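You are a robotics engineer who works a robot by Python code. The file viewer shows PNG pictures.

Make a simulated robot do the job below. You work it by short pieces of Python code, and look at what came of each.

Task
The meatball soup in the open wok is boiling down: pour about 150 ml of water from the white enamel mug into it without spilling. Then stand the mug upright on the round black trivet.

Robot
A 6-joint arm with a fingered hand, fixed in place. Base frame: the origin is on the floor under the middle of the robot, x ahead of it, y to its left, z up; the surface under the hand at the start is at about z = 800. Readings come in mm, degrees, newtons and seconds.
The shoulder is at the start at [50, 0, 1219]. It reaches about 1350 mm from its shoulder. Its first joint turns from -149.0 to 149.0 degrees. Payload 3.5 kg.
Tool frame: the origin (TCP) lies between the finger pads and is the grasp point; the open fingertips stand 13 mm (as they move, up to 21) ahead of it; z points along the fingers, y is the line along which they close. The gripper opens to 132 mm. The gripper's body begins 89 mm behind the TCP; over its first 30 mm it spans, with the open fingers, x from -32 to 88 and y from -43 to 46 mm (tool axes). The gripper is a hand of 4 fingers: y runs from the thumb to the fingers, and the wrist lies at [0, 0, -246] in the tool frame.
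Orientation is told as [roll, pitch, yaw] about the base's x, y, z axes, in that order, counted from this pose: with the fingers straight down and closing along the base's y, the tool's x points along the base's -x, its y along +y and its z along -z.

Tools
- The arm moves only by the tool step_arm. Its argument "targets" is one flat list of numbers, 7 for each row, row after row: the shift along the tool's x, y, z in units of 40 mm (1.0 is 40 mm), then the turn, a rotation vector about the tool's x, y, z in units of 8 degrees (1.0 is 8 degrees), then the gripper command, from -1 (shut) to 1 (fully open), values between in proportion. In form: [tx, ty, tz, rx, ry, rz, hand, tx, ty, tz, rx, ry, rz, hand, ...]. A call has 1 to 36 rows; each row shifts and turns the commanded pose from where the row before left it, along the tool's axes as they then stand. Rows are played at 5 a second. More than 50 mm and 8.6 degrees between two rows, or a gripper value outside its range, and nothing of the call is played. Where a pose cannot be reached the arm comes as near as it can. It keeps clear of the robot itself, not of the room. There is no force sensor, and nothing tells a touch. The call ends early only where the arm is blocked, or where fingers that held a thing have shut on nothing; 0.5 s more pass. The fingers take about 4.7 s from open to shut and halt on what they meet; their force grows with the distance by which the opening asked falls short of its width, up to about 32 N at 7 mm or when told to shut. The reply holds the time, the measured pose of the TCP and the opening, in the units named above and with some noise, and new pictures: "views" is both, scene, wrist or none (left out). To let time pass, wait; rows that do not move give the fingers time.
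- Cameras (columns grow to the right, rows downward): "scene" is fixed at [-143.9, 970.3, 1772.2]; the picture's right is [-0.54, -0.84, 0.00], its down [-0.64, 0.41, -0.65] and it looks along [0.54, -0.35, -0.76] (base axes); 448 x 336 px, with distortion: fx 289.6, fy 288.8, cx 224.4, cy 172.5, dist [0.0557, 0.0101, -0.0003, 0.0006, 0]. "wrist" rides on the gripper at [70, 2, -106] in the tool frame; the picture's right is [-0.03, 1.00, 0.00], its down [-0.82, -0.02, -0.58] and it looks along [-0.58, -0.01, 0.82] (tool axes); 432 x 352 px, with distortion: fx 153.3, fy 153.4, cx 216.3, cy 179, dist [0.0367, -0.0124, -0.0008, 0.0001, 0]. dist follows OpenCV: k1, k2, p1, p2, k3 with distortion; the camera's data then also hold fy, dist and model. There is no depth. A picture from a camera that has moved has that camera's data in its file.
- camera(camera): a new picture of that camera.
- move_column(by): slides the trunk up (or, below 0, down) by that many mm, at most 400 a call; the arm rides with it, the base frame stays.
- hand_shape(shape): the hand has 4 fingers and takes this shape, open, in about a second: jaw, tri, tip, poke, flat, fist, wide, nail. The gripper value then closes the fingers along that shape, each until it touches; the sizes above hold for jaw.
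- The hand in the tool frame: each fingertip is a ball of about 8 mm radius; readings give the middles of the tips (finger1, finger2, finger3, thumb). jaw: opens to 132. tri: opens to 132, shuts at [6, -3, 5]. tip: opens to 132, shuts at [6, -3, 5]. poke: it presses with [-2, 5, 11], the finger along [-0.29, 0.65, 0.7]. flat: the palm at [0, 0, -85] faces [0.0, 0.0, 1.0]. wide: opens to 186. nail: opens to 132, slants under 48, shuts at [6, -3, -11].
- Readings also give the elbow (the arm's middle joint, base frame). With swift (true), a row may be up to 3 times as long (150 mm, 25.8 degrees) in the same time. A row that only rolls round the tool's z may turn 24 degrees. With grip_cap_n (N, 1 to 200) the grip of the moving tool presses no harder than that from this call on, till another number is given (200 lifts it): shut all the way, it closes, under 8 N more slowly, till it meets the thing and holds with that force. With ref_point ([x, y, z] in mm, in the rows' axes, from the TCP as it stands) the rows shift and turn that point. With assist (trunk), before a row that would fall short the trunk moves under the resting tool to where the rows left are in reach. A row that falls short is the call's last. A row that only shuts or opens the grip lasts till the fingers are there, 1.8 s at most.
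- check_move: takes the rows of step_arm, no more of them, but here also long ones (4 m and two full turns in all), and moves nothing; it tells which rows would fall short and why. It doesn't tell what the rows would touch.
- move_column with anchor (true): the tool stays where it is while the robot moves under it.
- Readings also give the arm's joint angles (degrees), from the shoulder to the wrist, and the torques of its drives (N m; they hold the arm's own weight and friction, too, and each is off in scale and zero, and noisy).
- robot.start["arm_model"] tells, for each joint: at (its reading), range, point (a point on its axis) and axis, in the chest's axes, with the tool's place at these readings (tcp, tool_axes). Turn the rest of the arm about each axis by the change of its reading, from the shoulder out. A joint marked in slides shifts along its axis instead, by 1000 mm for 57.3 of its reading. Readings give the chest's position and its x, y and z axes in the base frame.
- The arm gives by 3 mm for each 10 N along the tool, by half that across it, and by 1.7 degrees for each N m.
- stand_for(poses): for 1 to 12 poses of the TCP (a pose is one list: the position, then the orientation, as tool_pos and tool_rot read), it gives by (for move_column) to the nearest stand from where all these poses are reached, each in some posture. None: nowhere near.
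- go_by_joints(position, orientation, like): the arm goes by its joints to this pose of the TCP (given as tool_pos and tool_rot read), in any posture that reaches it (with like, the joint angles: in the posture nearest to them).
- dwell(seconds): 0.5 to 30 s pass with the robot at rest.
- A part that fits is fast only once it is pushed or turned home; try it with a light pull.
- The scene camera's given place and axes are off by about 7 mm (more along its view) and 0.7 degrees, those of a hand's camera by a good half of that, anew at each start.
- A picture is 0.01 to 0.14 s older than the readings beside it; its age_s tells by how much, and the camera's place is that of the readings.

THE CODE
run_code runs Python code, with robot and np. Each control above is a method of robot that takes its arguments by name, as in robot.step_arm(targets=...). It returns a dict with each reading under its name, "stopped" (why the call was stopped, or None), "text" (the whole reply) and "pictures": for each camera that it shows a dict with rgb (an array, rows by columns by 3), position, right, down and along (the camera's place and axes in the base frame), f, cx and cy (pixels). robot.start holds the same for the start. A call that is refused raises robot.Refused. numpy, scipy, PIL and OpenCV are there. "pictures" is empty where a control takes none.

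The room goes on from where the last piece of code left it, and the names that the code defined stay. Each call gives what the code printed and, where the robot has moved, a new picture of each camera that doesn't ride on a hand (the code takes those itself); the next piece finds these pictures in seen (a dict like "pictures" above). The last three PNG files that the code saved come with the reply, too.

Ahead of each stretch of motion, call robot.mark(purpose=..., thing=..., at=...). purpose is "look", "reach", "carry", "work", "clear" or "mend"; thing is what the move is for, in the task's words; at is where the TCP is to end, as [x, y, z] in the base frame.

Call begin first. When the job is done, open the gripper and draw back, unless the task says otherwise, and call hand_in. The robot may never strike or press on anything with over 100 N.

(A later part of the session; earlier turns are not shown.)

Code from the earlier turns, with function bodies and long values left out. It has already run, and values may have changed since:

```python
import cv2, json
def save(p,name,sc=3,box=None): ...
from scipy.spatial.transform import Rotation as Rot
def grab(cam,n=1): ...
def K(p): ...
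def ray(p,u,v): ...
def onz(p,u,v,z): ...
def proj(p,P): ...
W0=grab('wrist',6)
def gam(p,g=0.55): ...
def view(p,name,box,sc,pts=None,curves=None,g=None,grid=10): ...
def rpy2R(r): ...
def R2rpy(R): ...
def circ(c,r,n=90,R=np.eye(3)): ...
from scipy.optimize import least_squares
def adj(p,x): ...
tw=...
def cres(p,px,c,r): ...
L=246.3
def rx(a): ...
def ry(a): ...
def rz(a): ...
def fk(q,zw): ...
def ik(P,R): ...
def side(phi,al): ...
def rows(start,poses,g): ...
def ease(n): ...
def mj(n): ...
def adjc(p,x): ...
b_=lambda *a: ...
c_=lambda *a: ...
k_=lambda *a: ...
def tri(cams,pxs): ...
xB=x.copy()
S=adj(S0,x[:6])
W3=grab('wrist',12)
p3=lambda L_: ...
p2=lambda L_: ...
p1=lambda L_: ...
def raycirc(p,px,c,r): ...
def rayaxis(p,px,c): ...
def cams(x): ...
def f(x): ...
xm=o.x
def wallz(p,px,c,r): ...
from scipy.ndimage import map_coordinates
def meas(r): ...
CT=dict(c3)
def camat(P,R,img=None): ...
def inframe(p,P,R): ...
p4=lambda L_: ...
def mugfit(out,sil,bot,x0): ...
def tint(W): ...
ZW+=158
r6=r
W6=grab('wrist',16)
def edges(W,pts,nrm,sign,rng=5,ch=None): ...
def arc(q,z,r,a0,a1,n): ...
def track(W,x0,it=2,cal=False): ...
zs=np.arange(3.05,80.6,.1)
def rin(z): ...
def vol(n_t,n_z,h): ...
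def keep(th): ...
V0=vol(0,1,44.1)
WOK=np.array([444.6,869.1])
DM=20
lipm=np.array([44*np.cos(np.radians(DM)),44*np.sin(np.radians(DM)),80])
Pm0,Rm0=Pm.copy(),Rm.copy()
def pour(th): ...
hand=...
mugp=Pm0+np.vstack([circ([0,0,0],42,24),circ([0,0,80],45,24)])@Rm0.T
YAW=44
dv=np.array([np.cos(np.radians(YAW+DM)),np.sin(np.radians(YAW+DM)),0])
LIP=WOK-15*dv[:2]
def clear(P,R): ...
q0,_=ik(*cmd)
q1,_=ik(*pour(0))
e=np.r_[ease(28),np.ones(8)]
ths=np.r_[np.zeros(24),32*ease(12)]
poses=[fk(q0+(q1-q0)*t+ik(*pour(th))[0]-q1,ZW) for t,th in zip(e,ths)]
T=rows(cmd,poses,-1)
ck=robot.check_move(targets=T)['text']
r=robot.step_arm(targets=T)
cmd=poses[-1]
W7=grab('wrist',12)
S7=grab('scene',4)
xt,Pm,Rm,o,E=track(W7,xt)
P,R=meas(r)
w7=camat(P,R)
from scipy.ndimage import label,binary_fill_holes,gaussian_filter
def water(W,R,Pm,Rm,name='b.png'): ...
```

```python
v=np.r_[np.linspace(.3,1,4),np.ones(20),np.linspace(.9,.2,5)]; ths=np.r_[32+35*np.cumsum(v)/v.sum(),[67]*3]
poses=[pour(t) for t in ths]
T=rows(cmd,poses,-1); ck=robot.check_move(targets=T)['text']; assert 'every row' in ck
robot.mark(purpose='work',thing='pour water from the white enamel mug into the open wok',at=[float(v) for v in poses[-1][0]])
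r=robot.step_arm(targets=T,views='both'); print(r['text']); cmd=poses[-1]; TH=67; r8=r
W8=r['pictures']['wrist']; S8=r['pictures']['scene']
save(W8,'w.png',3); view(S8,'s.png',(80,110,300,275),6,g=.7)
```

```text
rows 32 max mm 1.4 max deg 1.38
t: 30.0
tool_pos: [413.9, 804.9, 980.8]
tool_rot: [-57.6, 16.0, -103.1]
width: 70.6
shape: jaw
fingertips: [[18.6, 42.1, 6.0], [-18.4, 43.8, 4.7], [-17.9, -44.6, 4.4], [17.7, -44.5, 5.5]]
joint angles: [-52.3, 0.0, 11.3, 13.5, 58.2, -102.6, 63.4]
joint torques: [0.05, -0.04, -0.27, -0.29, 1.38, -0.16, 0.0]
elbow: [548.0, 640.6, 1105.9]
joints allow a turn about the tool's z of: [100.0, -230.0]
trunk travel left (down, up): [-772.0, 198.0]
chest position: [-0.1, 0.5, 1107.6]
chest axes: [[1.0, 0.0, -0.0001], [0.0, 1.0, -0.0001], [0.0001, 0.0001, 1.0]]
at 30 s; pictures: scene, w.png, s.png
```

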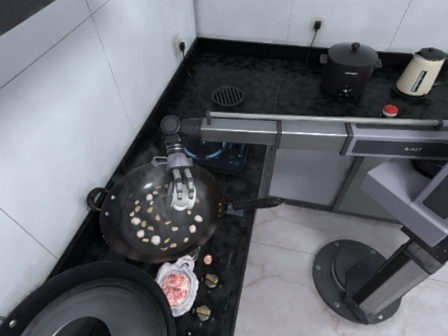

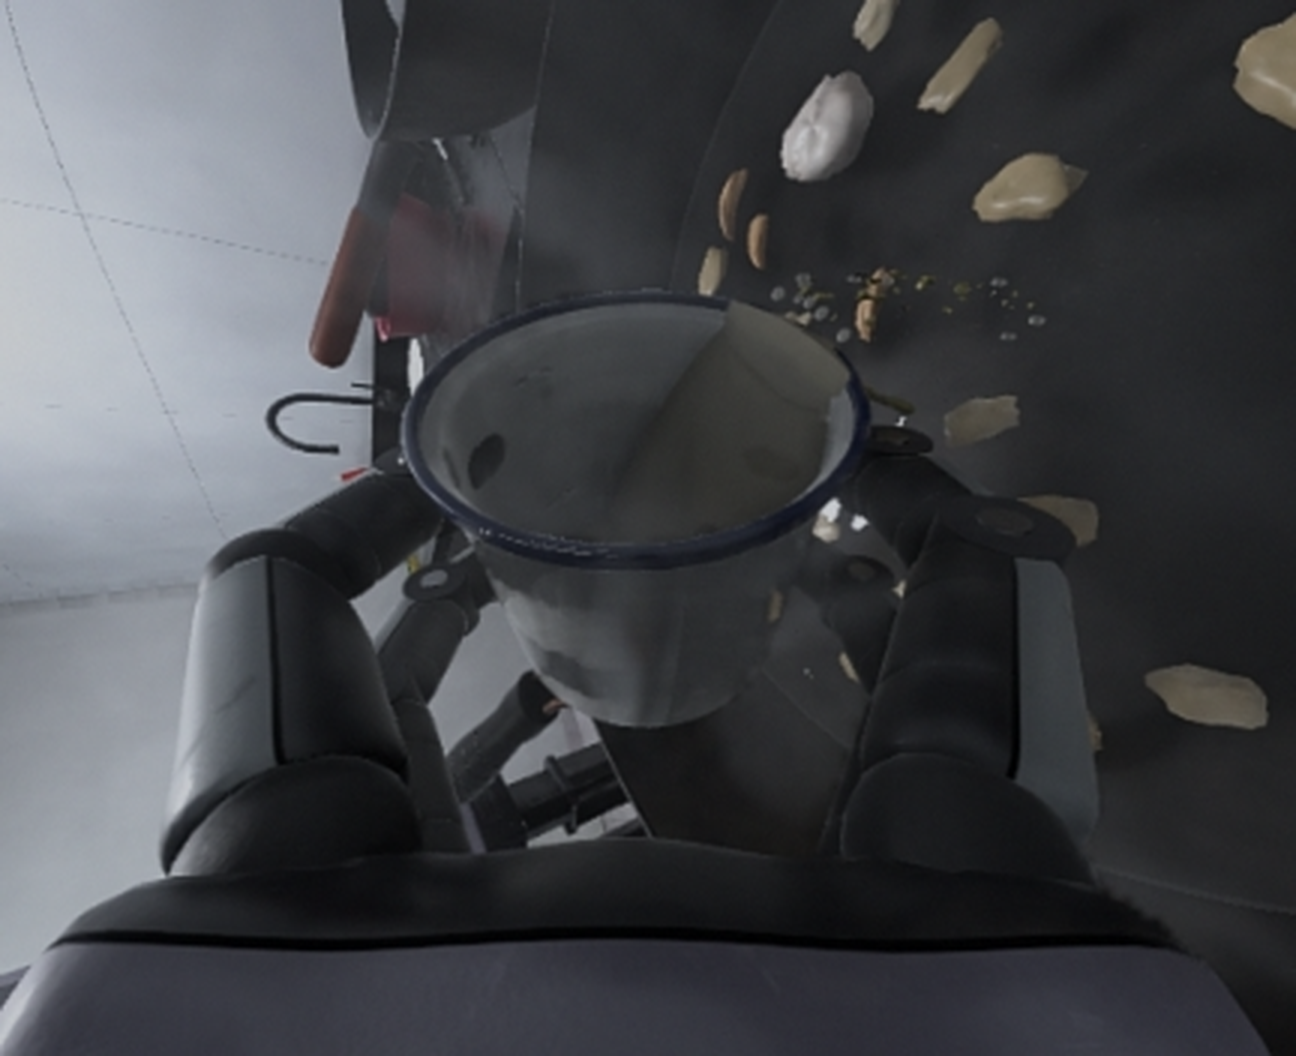

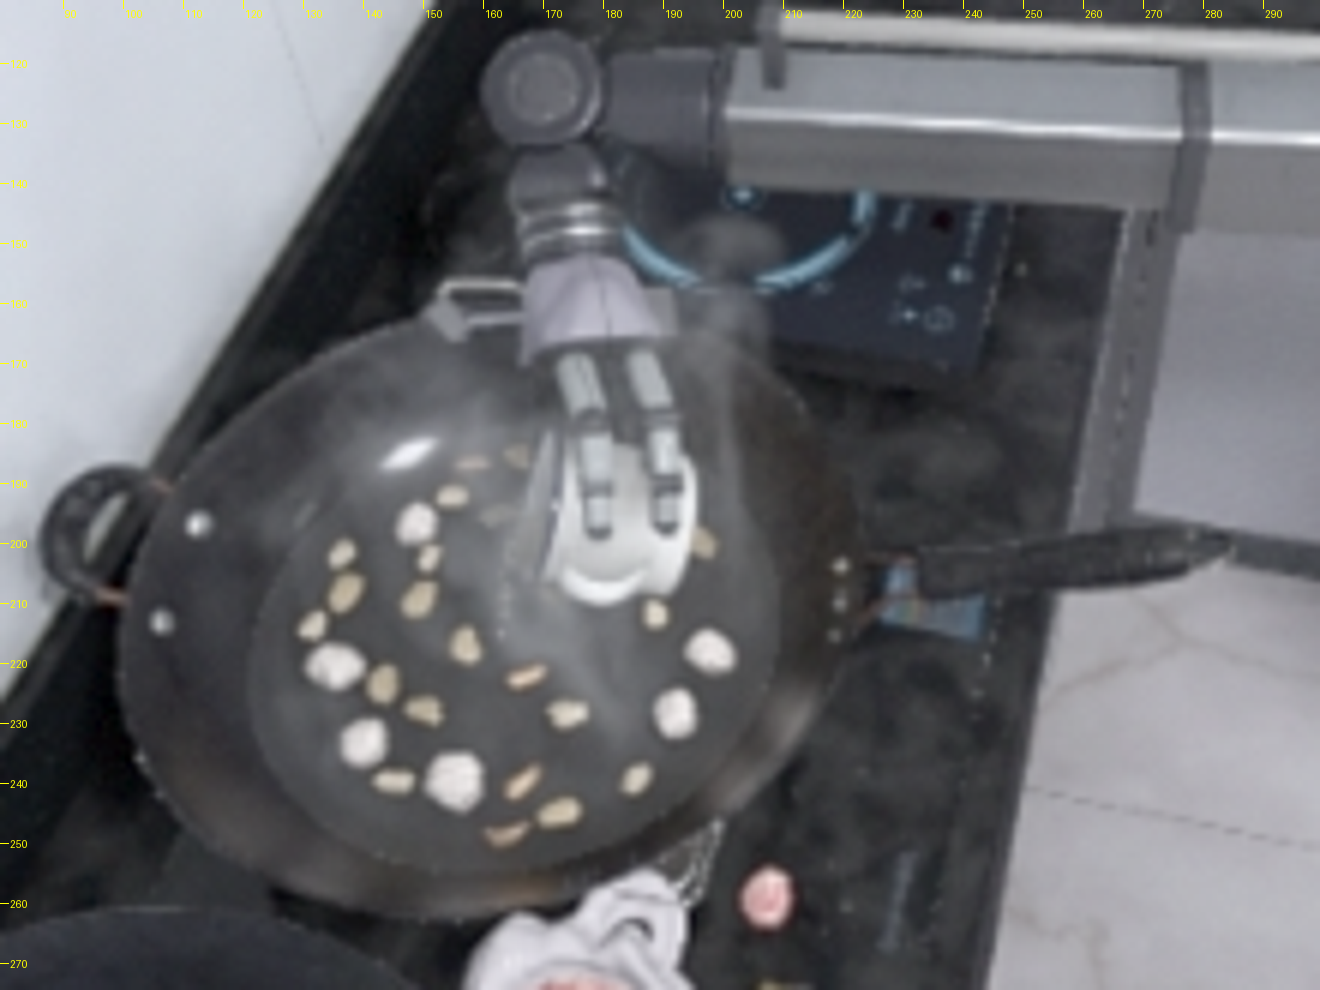

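```python
W9=grab('wrist',8)
x9,Pm9,Rm9,o,E=track(W9,xt); P,R=meas(r8); print(x9,o.cost,'tilt',np.degrees(np.arccos((R@Rm9)[2,2])),np.degrees(np.arccos((R@Rm)[2,2])))
from scipy.optimize import brentq
def wline(R,Pm,Rm,V):
    up=(R@Rm)[2]; h=brentq(lambda h:vol(np.hypot(*up[:2]),up[2],h)-V,-45,90); a=np.radians(82+np.arange(-110,110,2))
    x_,y_=40*np.cos(a),40*np.sin(a); z=(h-up[0]*x_-up[1]*y_)/up[2]; k=(z>3)&(z<80)
    return proj(inframe(CT,Pm,Rm),np.stack([x_,y_,z],1)[k])
def stretch(W,lo,hi):
    q=dict(W); q['rgb']=np.clip((W['rgb'].astype(float)-lo)/(hi-lo)*255,0,255).astype(np.uint8); return q
cv=[wline(R,Pm,Rm,V) for V in (57,72,87)]
view(stretch(W8,20,110),'a.png',(160,85,310,195),8,curves=cv); view(stretch(W9,20,110),'b.png',(160,85,310,195),8,curves=cv); save(W9,'w.png',2)
```

```text
[-36.8   -0.97   7.78   1.97  -0.73] 5.00910153736701 tilt 66.49476953298137 66.67765597042738
at 33 s; pictures: a.png, b.png, w.png
```

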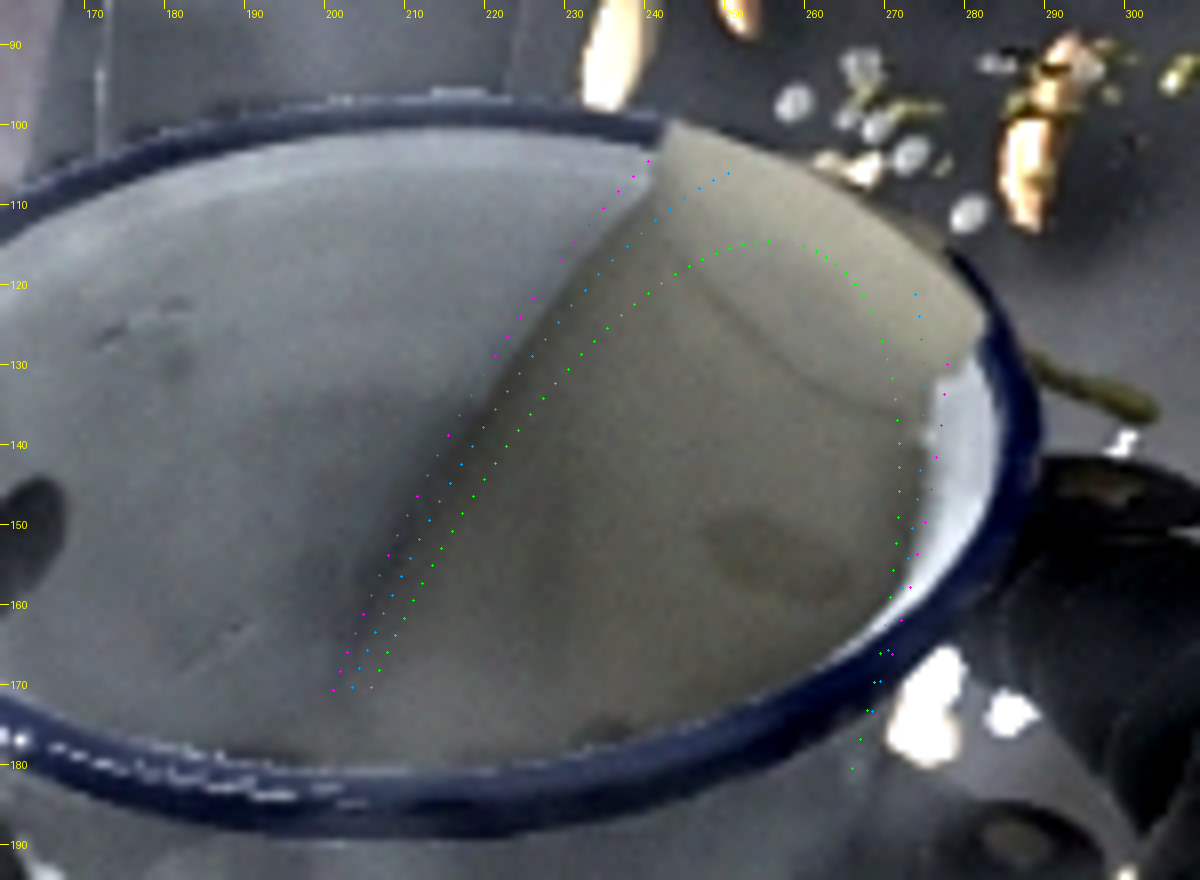

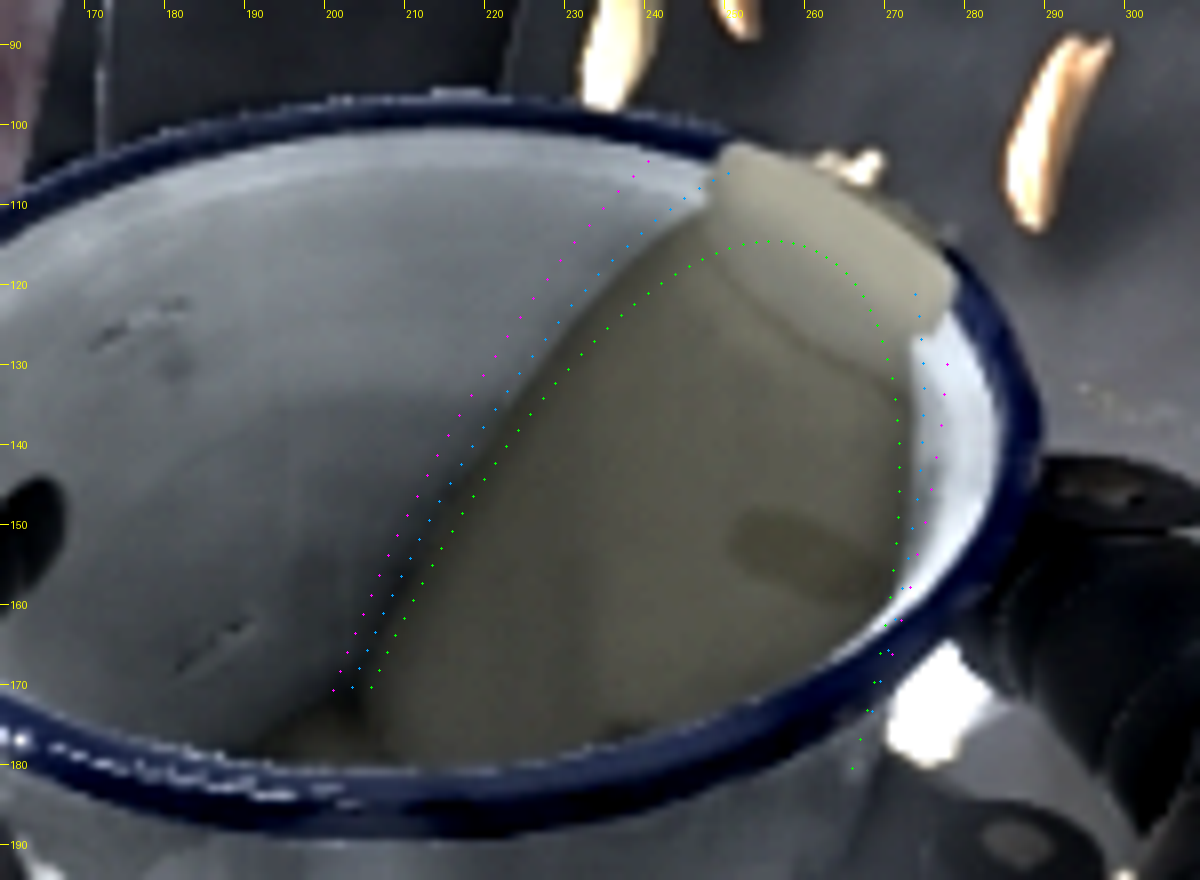

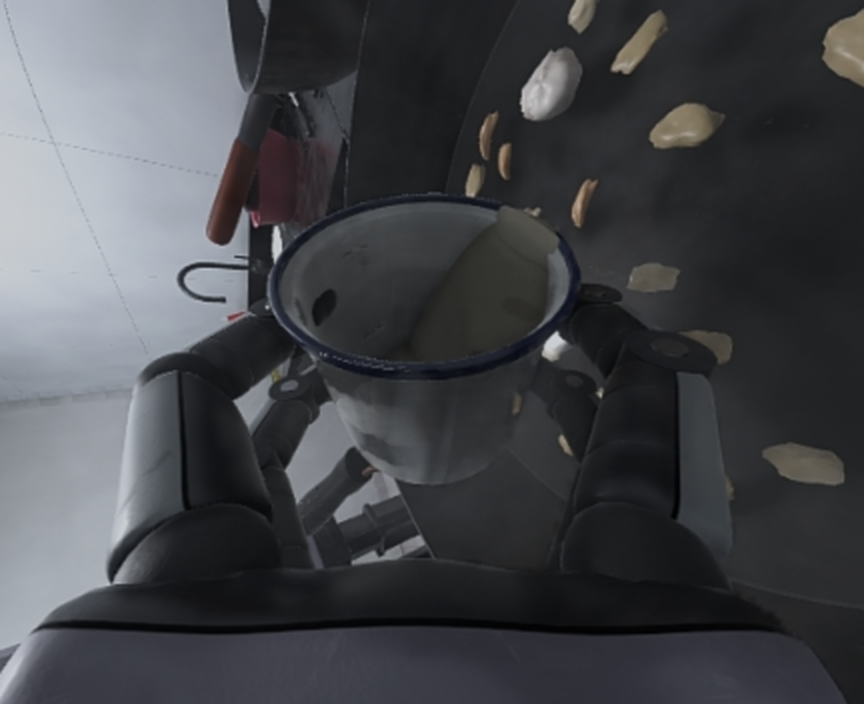

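```python
ths=np.r_[68,69,[69.5]*7,69.5*(1-ease(16))]
poses=[pour(t) for t in ths]
T=rows(cmd,poses,-1)
robot.mark(purpose='work',thing='pour water from the white enamel mug into the open wok',at=[float(v) for v in poses[-1][0]])
r=robot.step_arm(targets=T); print(r['text']); cmd=poses[-1]; r10=r
W10=grab('wrist',16); S10=grab('scene',8)
xt,Pm,Rm,o,E=track(W10,xt); P,R=meas(r); print(xt,o.cost,'axis',(R@Rm)[:,2])
view(stretch(W10,20,170),'a.png',(150,95,290,195),9,curves=[wline(R,Pm,Rm,V) for V in (37,57,77)])
view(tint(W10),'b.png',(150,95,290,195),9,curves=[wline(R,Pm,Rm,V) for V in (37,57,77)])
save(W10,'w.png',3)
```

```text
rows 25 max mm 9.3 max deg 6.48
t: 38.2
tool_pos: [421.1, 817.3, 1048.2]
tool_rot: [0.1, 76.0, -53.7]
width: 70.6
shape: jaw
fingertips: [[18.6, 42.1, 6.0], [-18.4, 43.8, 4.7], [-17.9, -44.6, 4.4], [17.7, -44.5, 5.5]]
joint angles: [-50.7, 0.0, 8.4, 10.4, 75.6, -76.1, 3.5]
joint torques: [-0.73, -0.06, -0.37, -0.32, 1.49, 0.17, 0.05]
elbow: [499.1, 547.7, 1108.7]
joints allow a turn about the tool's z of: [160.0, -170.0]
trunk travel left (down, up): [-772.0, 198.0]
chest position: [-0.1, 0.5, 1107.7]
chest axes: [[1.0, 0.0, -0.0001], [0.0, 1.0, -0.0001], [0.0001, 0.0001, 1.0]]
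[-36.98  -1.49   7.98   2.25  -0.2 ] 2.5865424189234925 axis [ 0. -0.  1.]
at 38 s; pictures: scene, a.png, b.png, w.png
```

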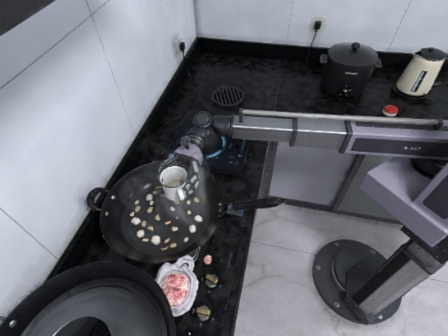

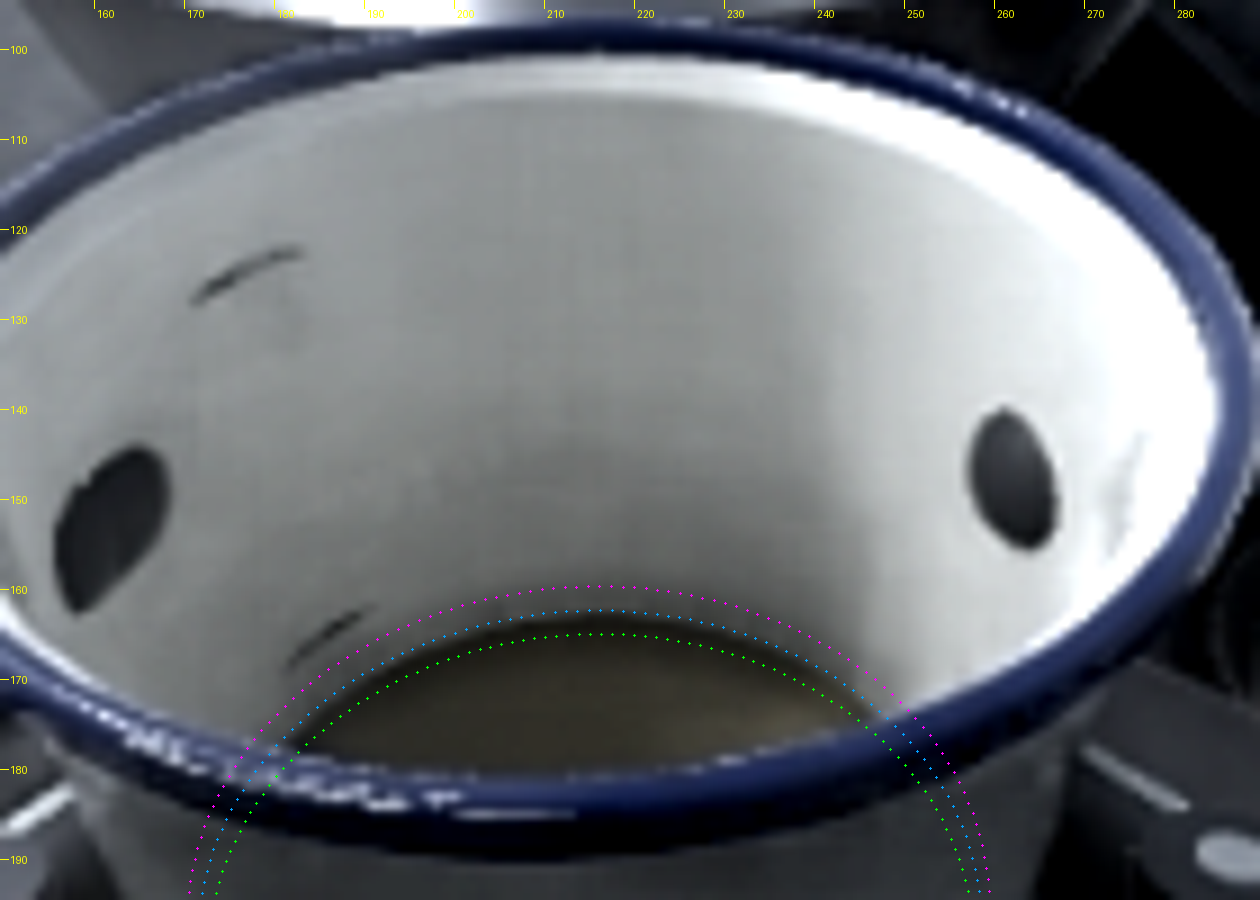

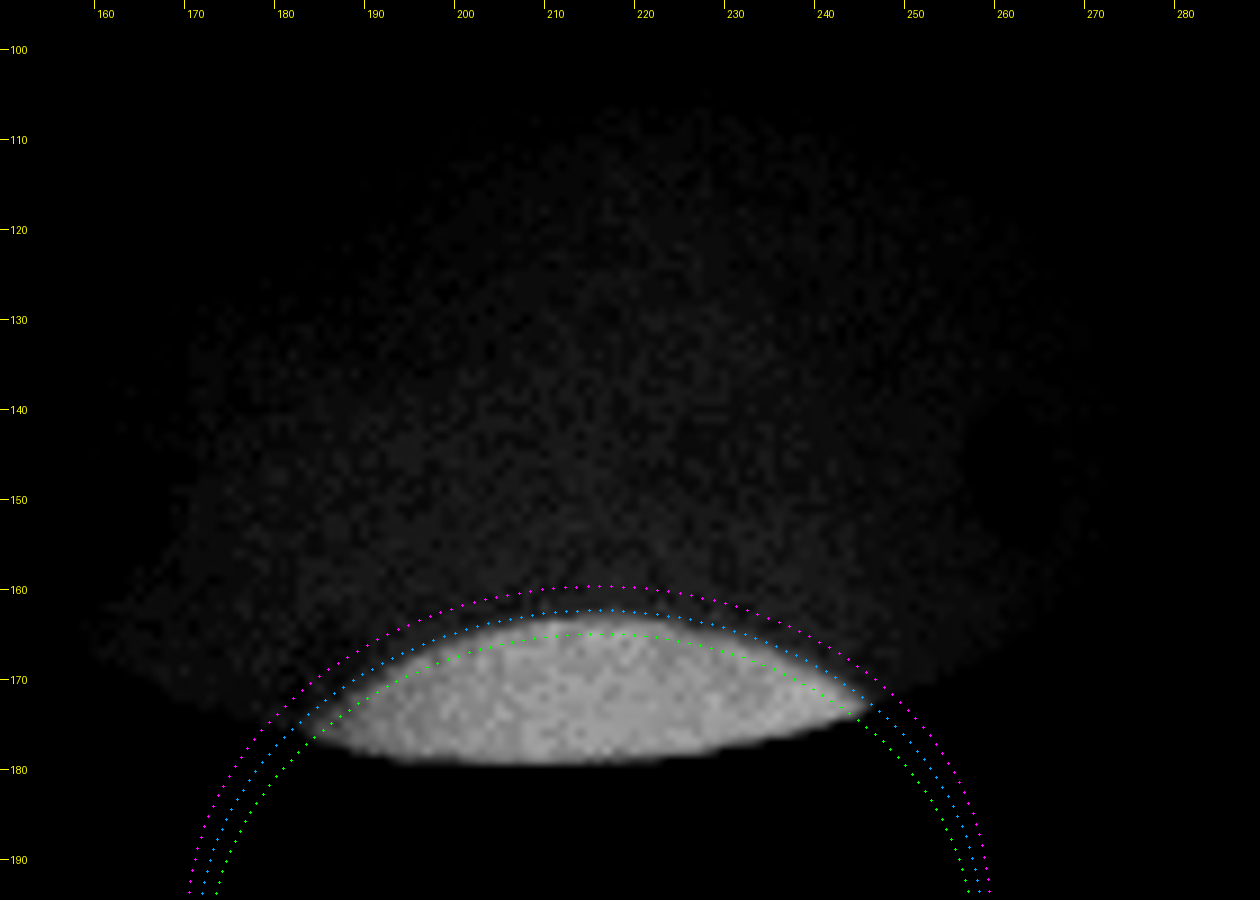

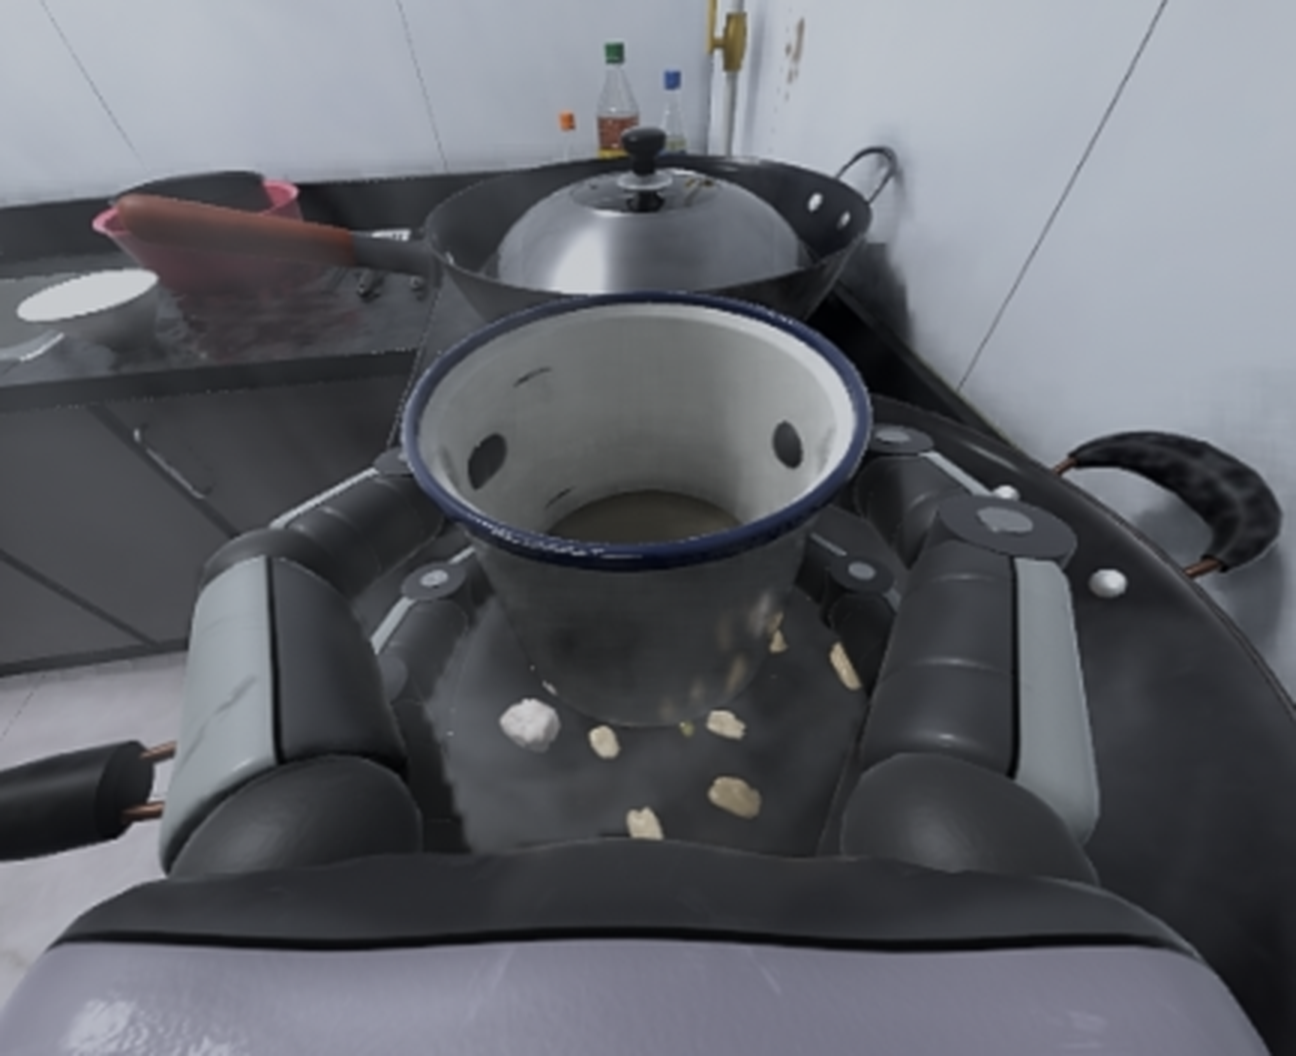

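```python
a,b,c=cams(xm); w0=adjc(W0,xB[6:12]+np.r_[0,0,0,xB[19:22]])
t2=np.array([(72,215),(110,150),(180,105),(440,80),(600,112),(760,175),(900,265),(1000,360),(1055,450)])/9-.5+[280,125]
t3=np.array([(108,240),(150,185),(260,130),(420,103),(560,103),(680,122)])/9-.5+[295,75]
t3n=np.array([(240,395),(350,462),(500,522),(660,565),(850,600),(1100,622)])/9-.5+[295,75]
t3b=np.array([(200,425),(300,485),(450,552),(600,600),(800,640),(1100,667)])/9-.5+[295,75]
def f(x):
    return np.r_[cres(w0,tw[9:17],x[:3],x[3]),cres(b,t2,x[:3],x[3]),cres(c,t3,x[:3],x[3]),cres(c,t3n,x[:3],x[3]-.5),cres(c,t3b,np.r_[x[:2],x[4]],x[3]),cres(w0,tw[:8],np.r_[x[:2],x[4]],x[3])]
o=least_squares(f,[1011,239,817,91,811]); TR=o.x; print(TR,o.cost,np.abs(o.fun).max())
print('foot',onz(c,*(np.array((1130,718))/9-.5+[295,75]),800)-TR[:3])
view(W3,'a.png',(295,75,432,165),9,g=.5,curves=[proj(c,circ(TR[:3],TR[3])),proj(c,circ([TR[0],TR[1],TR[4]],TR[3]))])
Wn=grab('wrist',2); view(Wn,'b.png',(125,150,315,290),6,g=.7)
view(S10,'s.png',(80,110,300,300),5,g=.6)
```

```text
[1009.21  237.3   820.17   89.22  813.5 ] 27.323448839779857 3.073953789068439
foot [  4.46 -83.09 -20.17]
at 38 s; pictures: a.png, b.png, s.png
```

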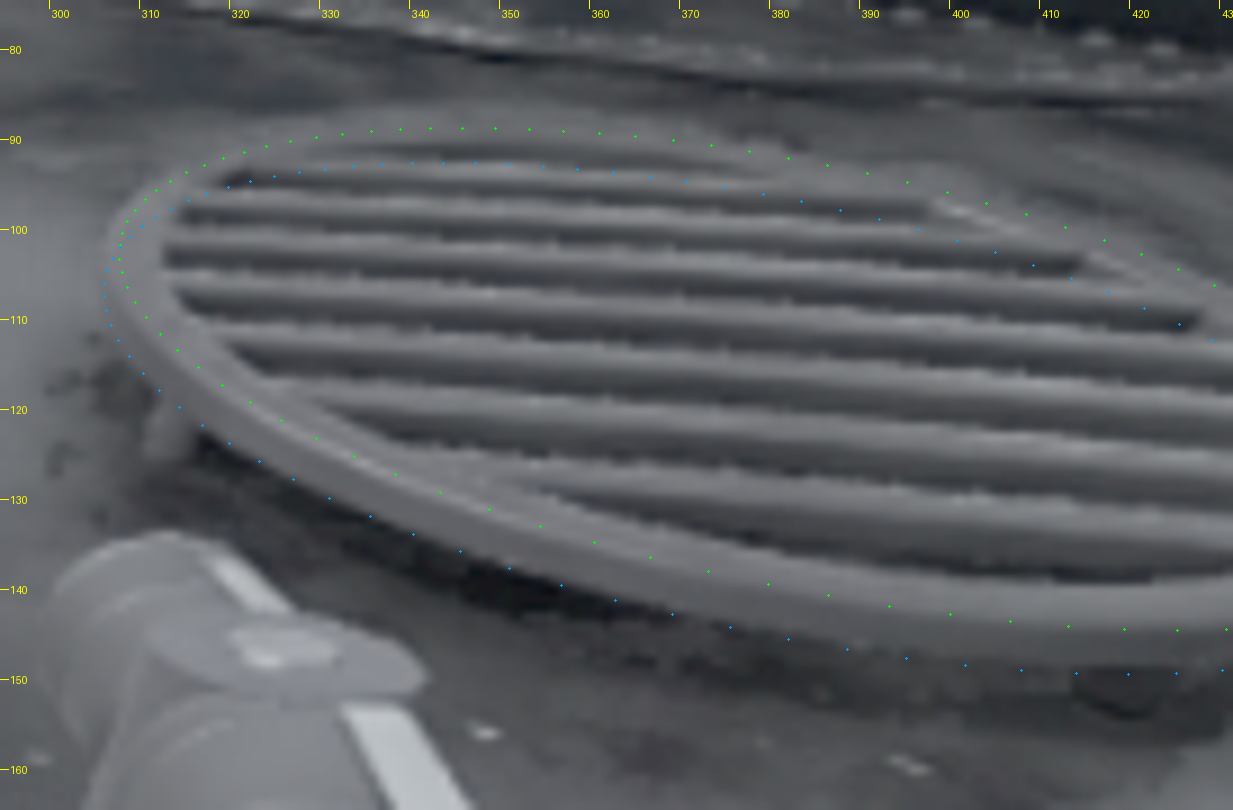

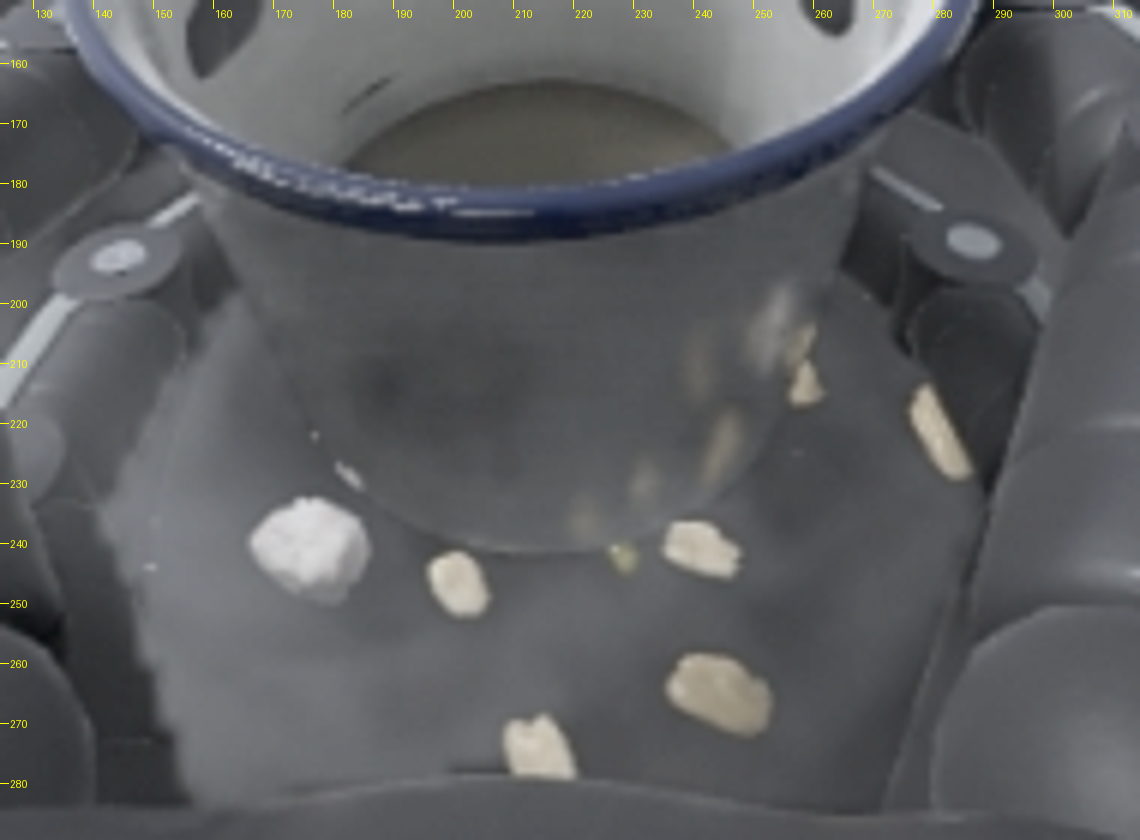

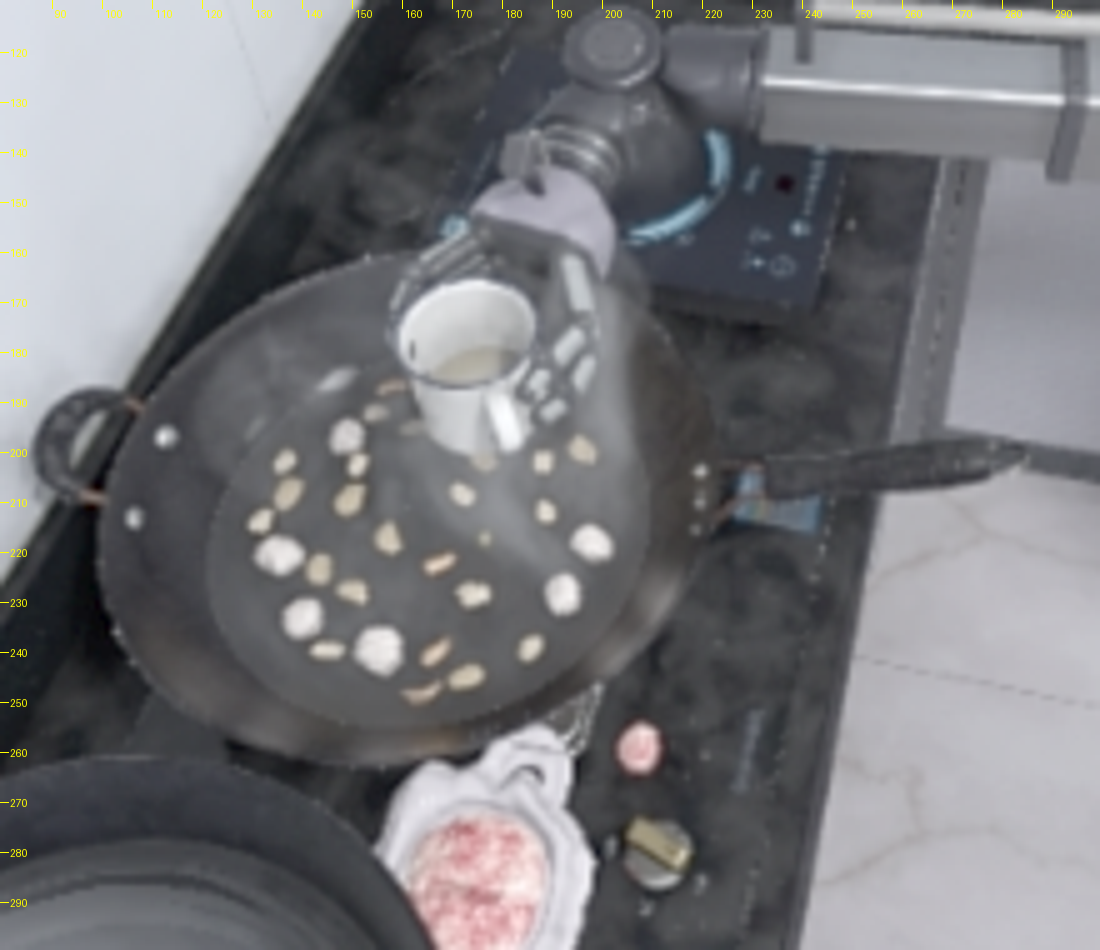

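```python
print('blob',tri([S,camat(P,R)],[(176.6,217.3),(228.3,242.3)]))
Rp=Rm.T; off=Rp@Pm; Pp=np.r_[np.array([1010,238.])-off[:2],ZW+L*Rp[2,2]]
q0,_=ik(*cmd); q1,_=ik(Pp,Rp); print(q0,q1,off)
poses=[fk(q0+(q1-q0)*t,ZW) for t in ease(31)]
T=rows(cmd,poses,-1); ck=robot.check_move(targets=T)['text']; print(min(clear(*p) for p in poses)); assert 'every row' in ck and min(clear(*p) for p in poses)>35
robot.mark(purpose='carry',thing='white enamel mug to the round black trivet',at=[float(Pp[0]),float(Pp[1]),float(820-off[2])])
r=robot.step_arm(targets=T); cmd=poses[-1]; r11=r; W11=grab('wrist',8)
dz=round(float(845-(Pp[2]+off[2]))); print(dz)
r=robot.move_column(by=dz); ZW+=dz; cmd=(cmd[0]+[0,0,dz],cmd[1]); print(r['text']); r12=r
W12=grab('wrist',12); xt,Pm,Rm,o,E=track(W12,xt); P,R=meas(r); print(xt,o.cost,'base',P+R@Pm,'axis',(R@Rm)[:,2]*57.3)
for W,rr,n in((W11,r11,'a.png'),(W12,r12,'b.png')):
    w=camat(*meas(rr)); view(W,n,(80,90,350,300),4.5,g=.6,curves=[proj(w,circ(TR[:3],TR[3]))])
```

```text
blob [430.42 836.1  855.43]
[ 50.79 806.38  75.48 -75.67   3.7 ] [  0.17 928.26  75.6  -82.05   1.91] [ -1.59  -1.16 -37.81]
rows 31 max mm 41.5 max deg 2.13
53.0
-163
t: 47.2
tool_pos: [1013.9, 241.2, 883.9]
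tool_rot: [0.7, 75.9, -97.1]
width: 70.6
shape: jaw
fingertips: [[18.6, 42.1, 6.0], [-18.4, 43.8, 4.7], [-17.9, -44.6, 4.4], [17.7, -44.5, 5.5]]
joint angles: [-0.2, 0.0, 12.1, 13.8, 75.8, -82.2, 1.8]
joint torques: [-0.16, -0.03, -0.14, -0.13, 1.45, 0.04, 0.05]
elbow: [880.7, 3.5, 943.4]
trunk travel left (down, up): [-609.0, 361.0]
chest position: [0.1, -0.5, 944.1]
chest axes: [[1.0, 0.0, -0.0002], [0.0, 1.0, 0.0], [0.0002, 0.0, 1.0]]
[-36.96  -1.39   8.     2.27  -0.3 ] 2.1088504524488365 base [1012.47  240.14  846.11] axis [-0.18 -0.16 57.3 ]
at 47 s; pictures: scene, a.png, b.png
```

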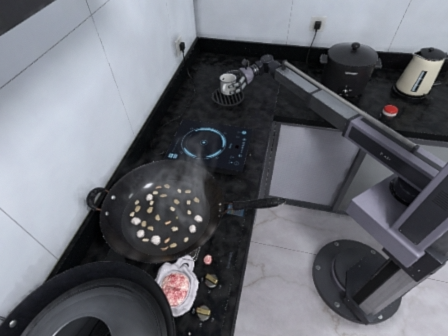

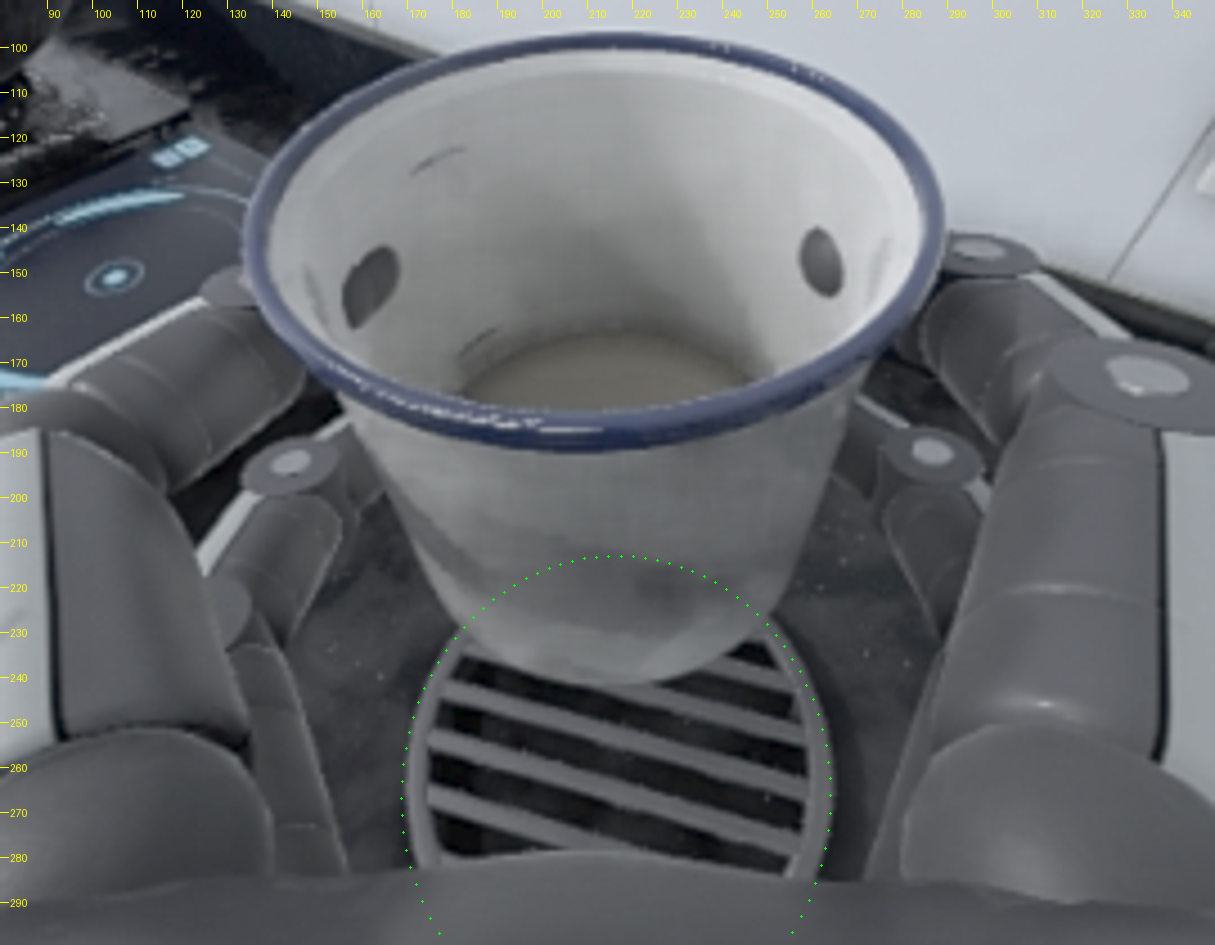

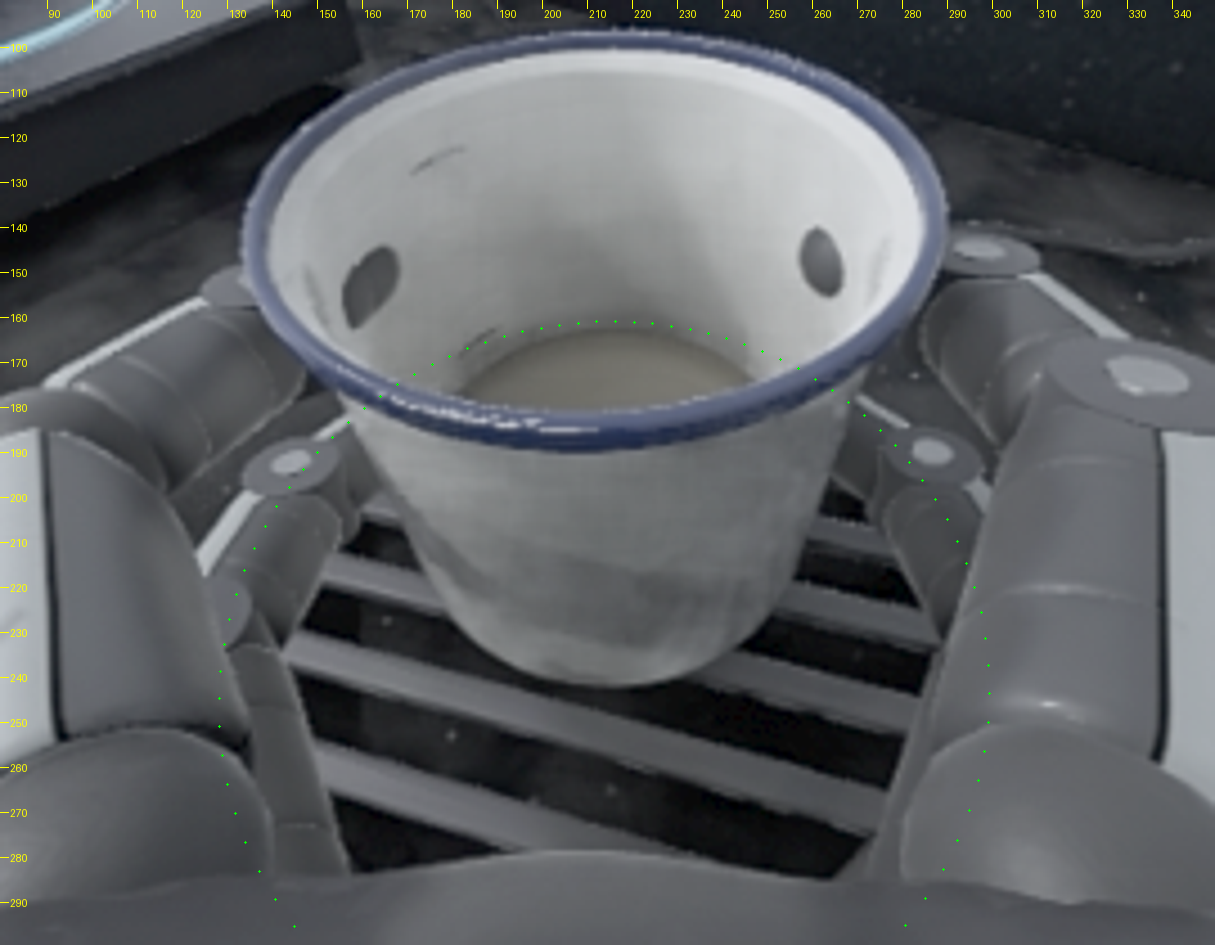

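```python
def bars(W,rr,z,masks):
    w=camat(*meas(rr)); I=W['rgb'].astype(float).mean(2); m=np.zeros(I.shape,np.uint8)
    for poly in masks: cv2.fillPoly(m,[np.round(np.array(poly)/4.5-.5+[80,90]).astype(np.int32)],1)
    vv,uu=np.nonzero(m); xy=cv2.undistortPoints(np.stack([uu,vv],1)[:,None].astype(float),K(w),np.array(w['dist']))[:,0]
    d=xy[:,:1]*w['right']+xy[:,1:]*w['down']+w['along']; Q=w['position']+d*((z-w['position'][2])/d[:,2])[:,None]; Q=Q[:,:2]-TR[:2]; val=I[vv,uu]; val=np.clip(val,*np.percentile(val,[35,75]))
    def res(x):
        s_=(Q@[np.cos(x[0]),np.sin(x[0])])*2*np.pi/x[1]; A=np.stack([np.cos(s_),np.sin(s_),s_*0+1],1); c=np.linalg.lstsq(A,val,rcond=None)[0]; return A@c-val
    best=min(((np.sum(res([a,p])**2),a,p) for a in np.radians(np.arange(55,80,1.5)) for p in np.arange(18,26,.5)))
    o=least_squares(res,best[1:]); return np.degrees(o.x[0]),o.x[1],w['position'][2]
A=bars(W11,r11,820,[[(445,675),(520,690),(700,695),(780,680),(798,760),(790,850),(640,842),(445,848),(435,760)]])
B=bars(W12,r12,820,[[(345,545),(400,560),(480,665),(600,700),(740,665),(820,530),(870,540),(930,660),(870,840),(640,842),(360,850),(300,660)]])
k1=A[1]/(A[2]-820); k2=B[1]/(B[2]-820); print(A,B,'z',(k2*B[2]-k1*A[2])/(k2-k1))
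```

```text
(np.float64(67.08875132681541), np.float64(20.217195888465035), np.float64(1139.8556059681173)) (np.float64(67.23603778463358), np.float64(20.206200144854733), np.float64(977.1556059681175)) z 819.8317850522138
at 47 s; pictures: none, as the robot has not moved
```

```python
r=robot.move_column(by=-27); ZW-=27; cmd=(cmd[0]+[0,0,-27],cmd[1]); print(r['text'])
W13=grab('wrist',8); xt,Pm,Rm,o,E=track(W13,xt); P,R=meas(r); print(xt,o.cost,'base',P+R@Pm,'axis',(R@Rm)[:,2]*57.3)
view(W13,'a.png',(80,90,350,300),4.5,g=.6)
```

```text
t: 48.3
tool_pos: [1013.4, 239.8, 855.6]
tool_rot: [0.7, 75.7, -97.1]
width: 70.6
shape: jaw
fingertips: [[18.6, 42.1, 6.0], [-18.4, 43.8, 4.7], [-17.9, -44.6, 4.4], [17.7, -44.5, 5.5]]
joint angles: [-0.2, 0.0, 12.1, 13.8, 75.6, -82.2, 1.8]
joint torques: [0.21, -0.02, -0.41, -0.22, 1.46, -0.01, 0.08]
elbow: [883.1, 1.5, 916.6]
trunk travel left (down, up): [-582.0, 388.0]
chest position: [0.2, -0.0, 917.5]
chest axes: [[1.0, 0.0, -0.0002], [0.0, 1.0, 0.0], [0.0002, 0.0, 1.0]]
[-36.97  -1.42   8.14   2.31  -0.27] 3.2443022404794597 base [1011.94  238.74  817.76] axis [-0.13 -0.01 57.3 ]
at 48 s; pictures: scene, a.png
```

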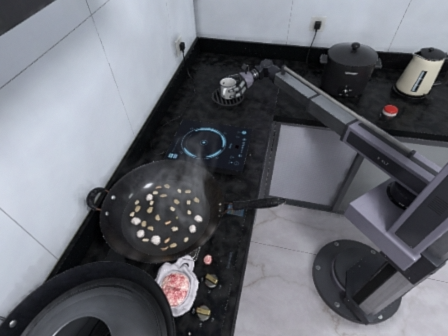

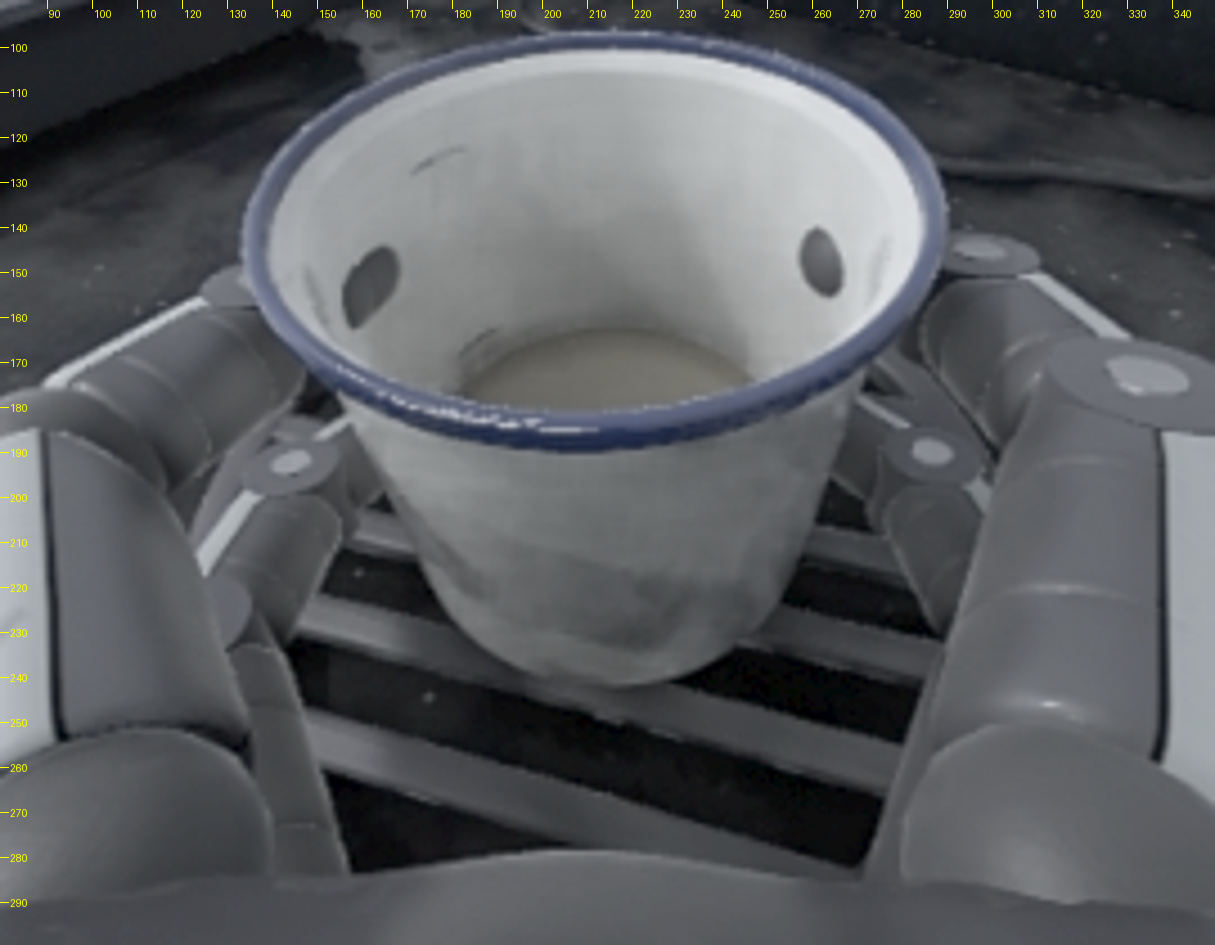

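```python
r=robot.move_column(by=-2); ZW-=2; cmd=(cmd[0]+[0,0,-2],cmd[1]); print(r['text'])
W14=grab('wrist',8); xt,Pm,Rm,o,E=track(W14,xt); P,R=meas(r); print(xt,o.cost,'base',P+R@Pm,'axis',(R@Rm)[:,2]*57.3)
```

```text
t: 48.8
tool_pos: [1013.2, 240.3, 855.5]
tool_rot: [0.8, 76.0, -97.2]
width: 70.6
shape: jaw
fingertips: [[18.6, 42.1, 6.0], [-18.4, 43.8, 4.7], [-17.9, -44.6, 4.4], [19.0, -43.4, 5.7]]
joint angles: [-0.2, 0.0, 12.1, 13.8, 75.9, -82.2, 1.8]
joint torques: [-0.2, -0.02, -0.8, -0.68, 0.67, -0.12, 0.01]
elbow: [881.1, 2.3, 912.3]
trunk travel left (down, up): [-580.0, 390.0]
chest position: [1.1, -0.5, 914.1]
chest axes: [[1.0, 0.0, 0.0002], [0.0, 1.0, 0.0001], [-0.0002, -0.0001, 1.0]]
[-36.87  -1.33   8.21   2.56  -0.39] 2.936674933076175 base [1011.88  239.52  817.73] axis [-0.3  -0.55 57.3 ]
at 49 s; pictures: scene
```

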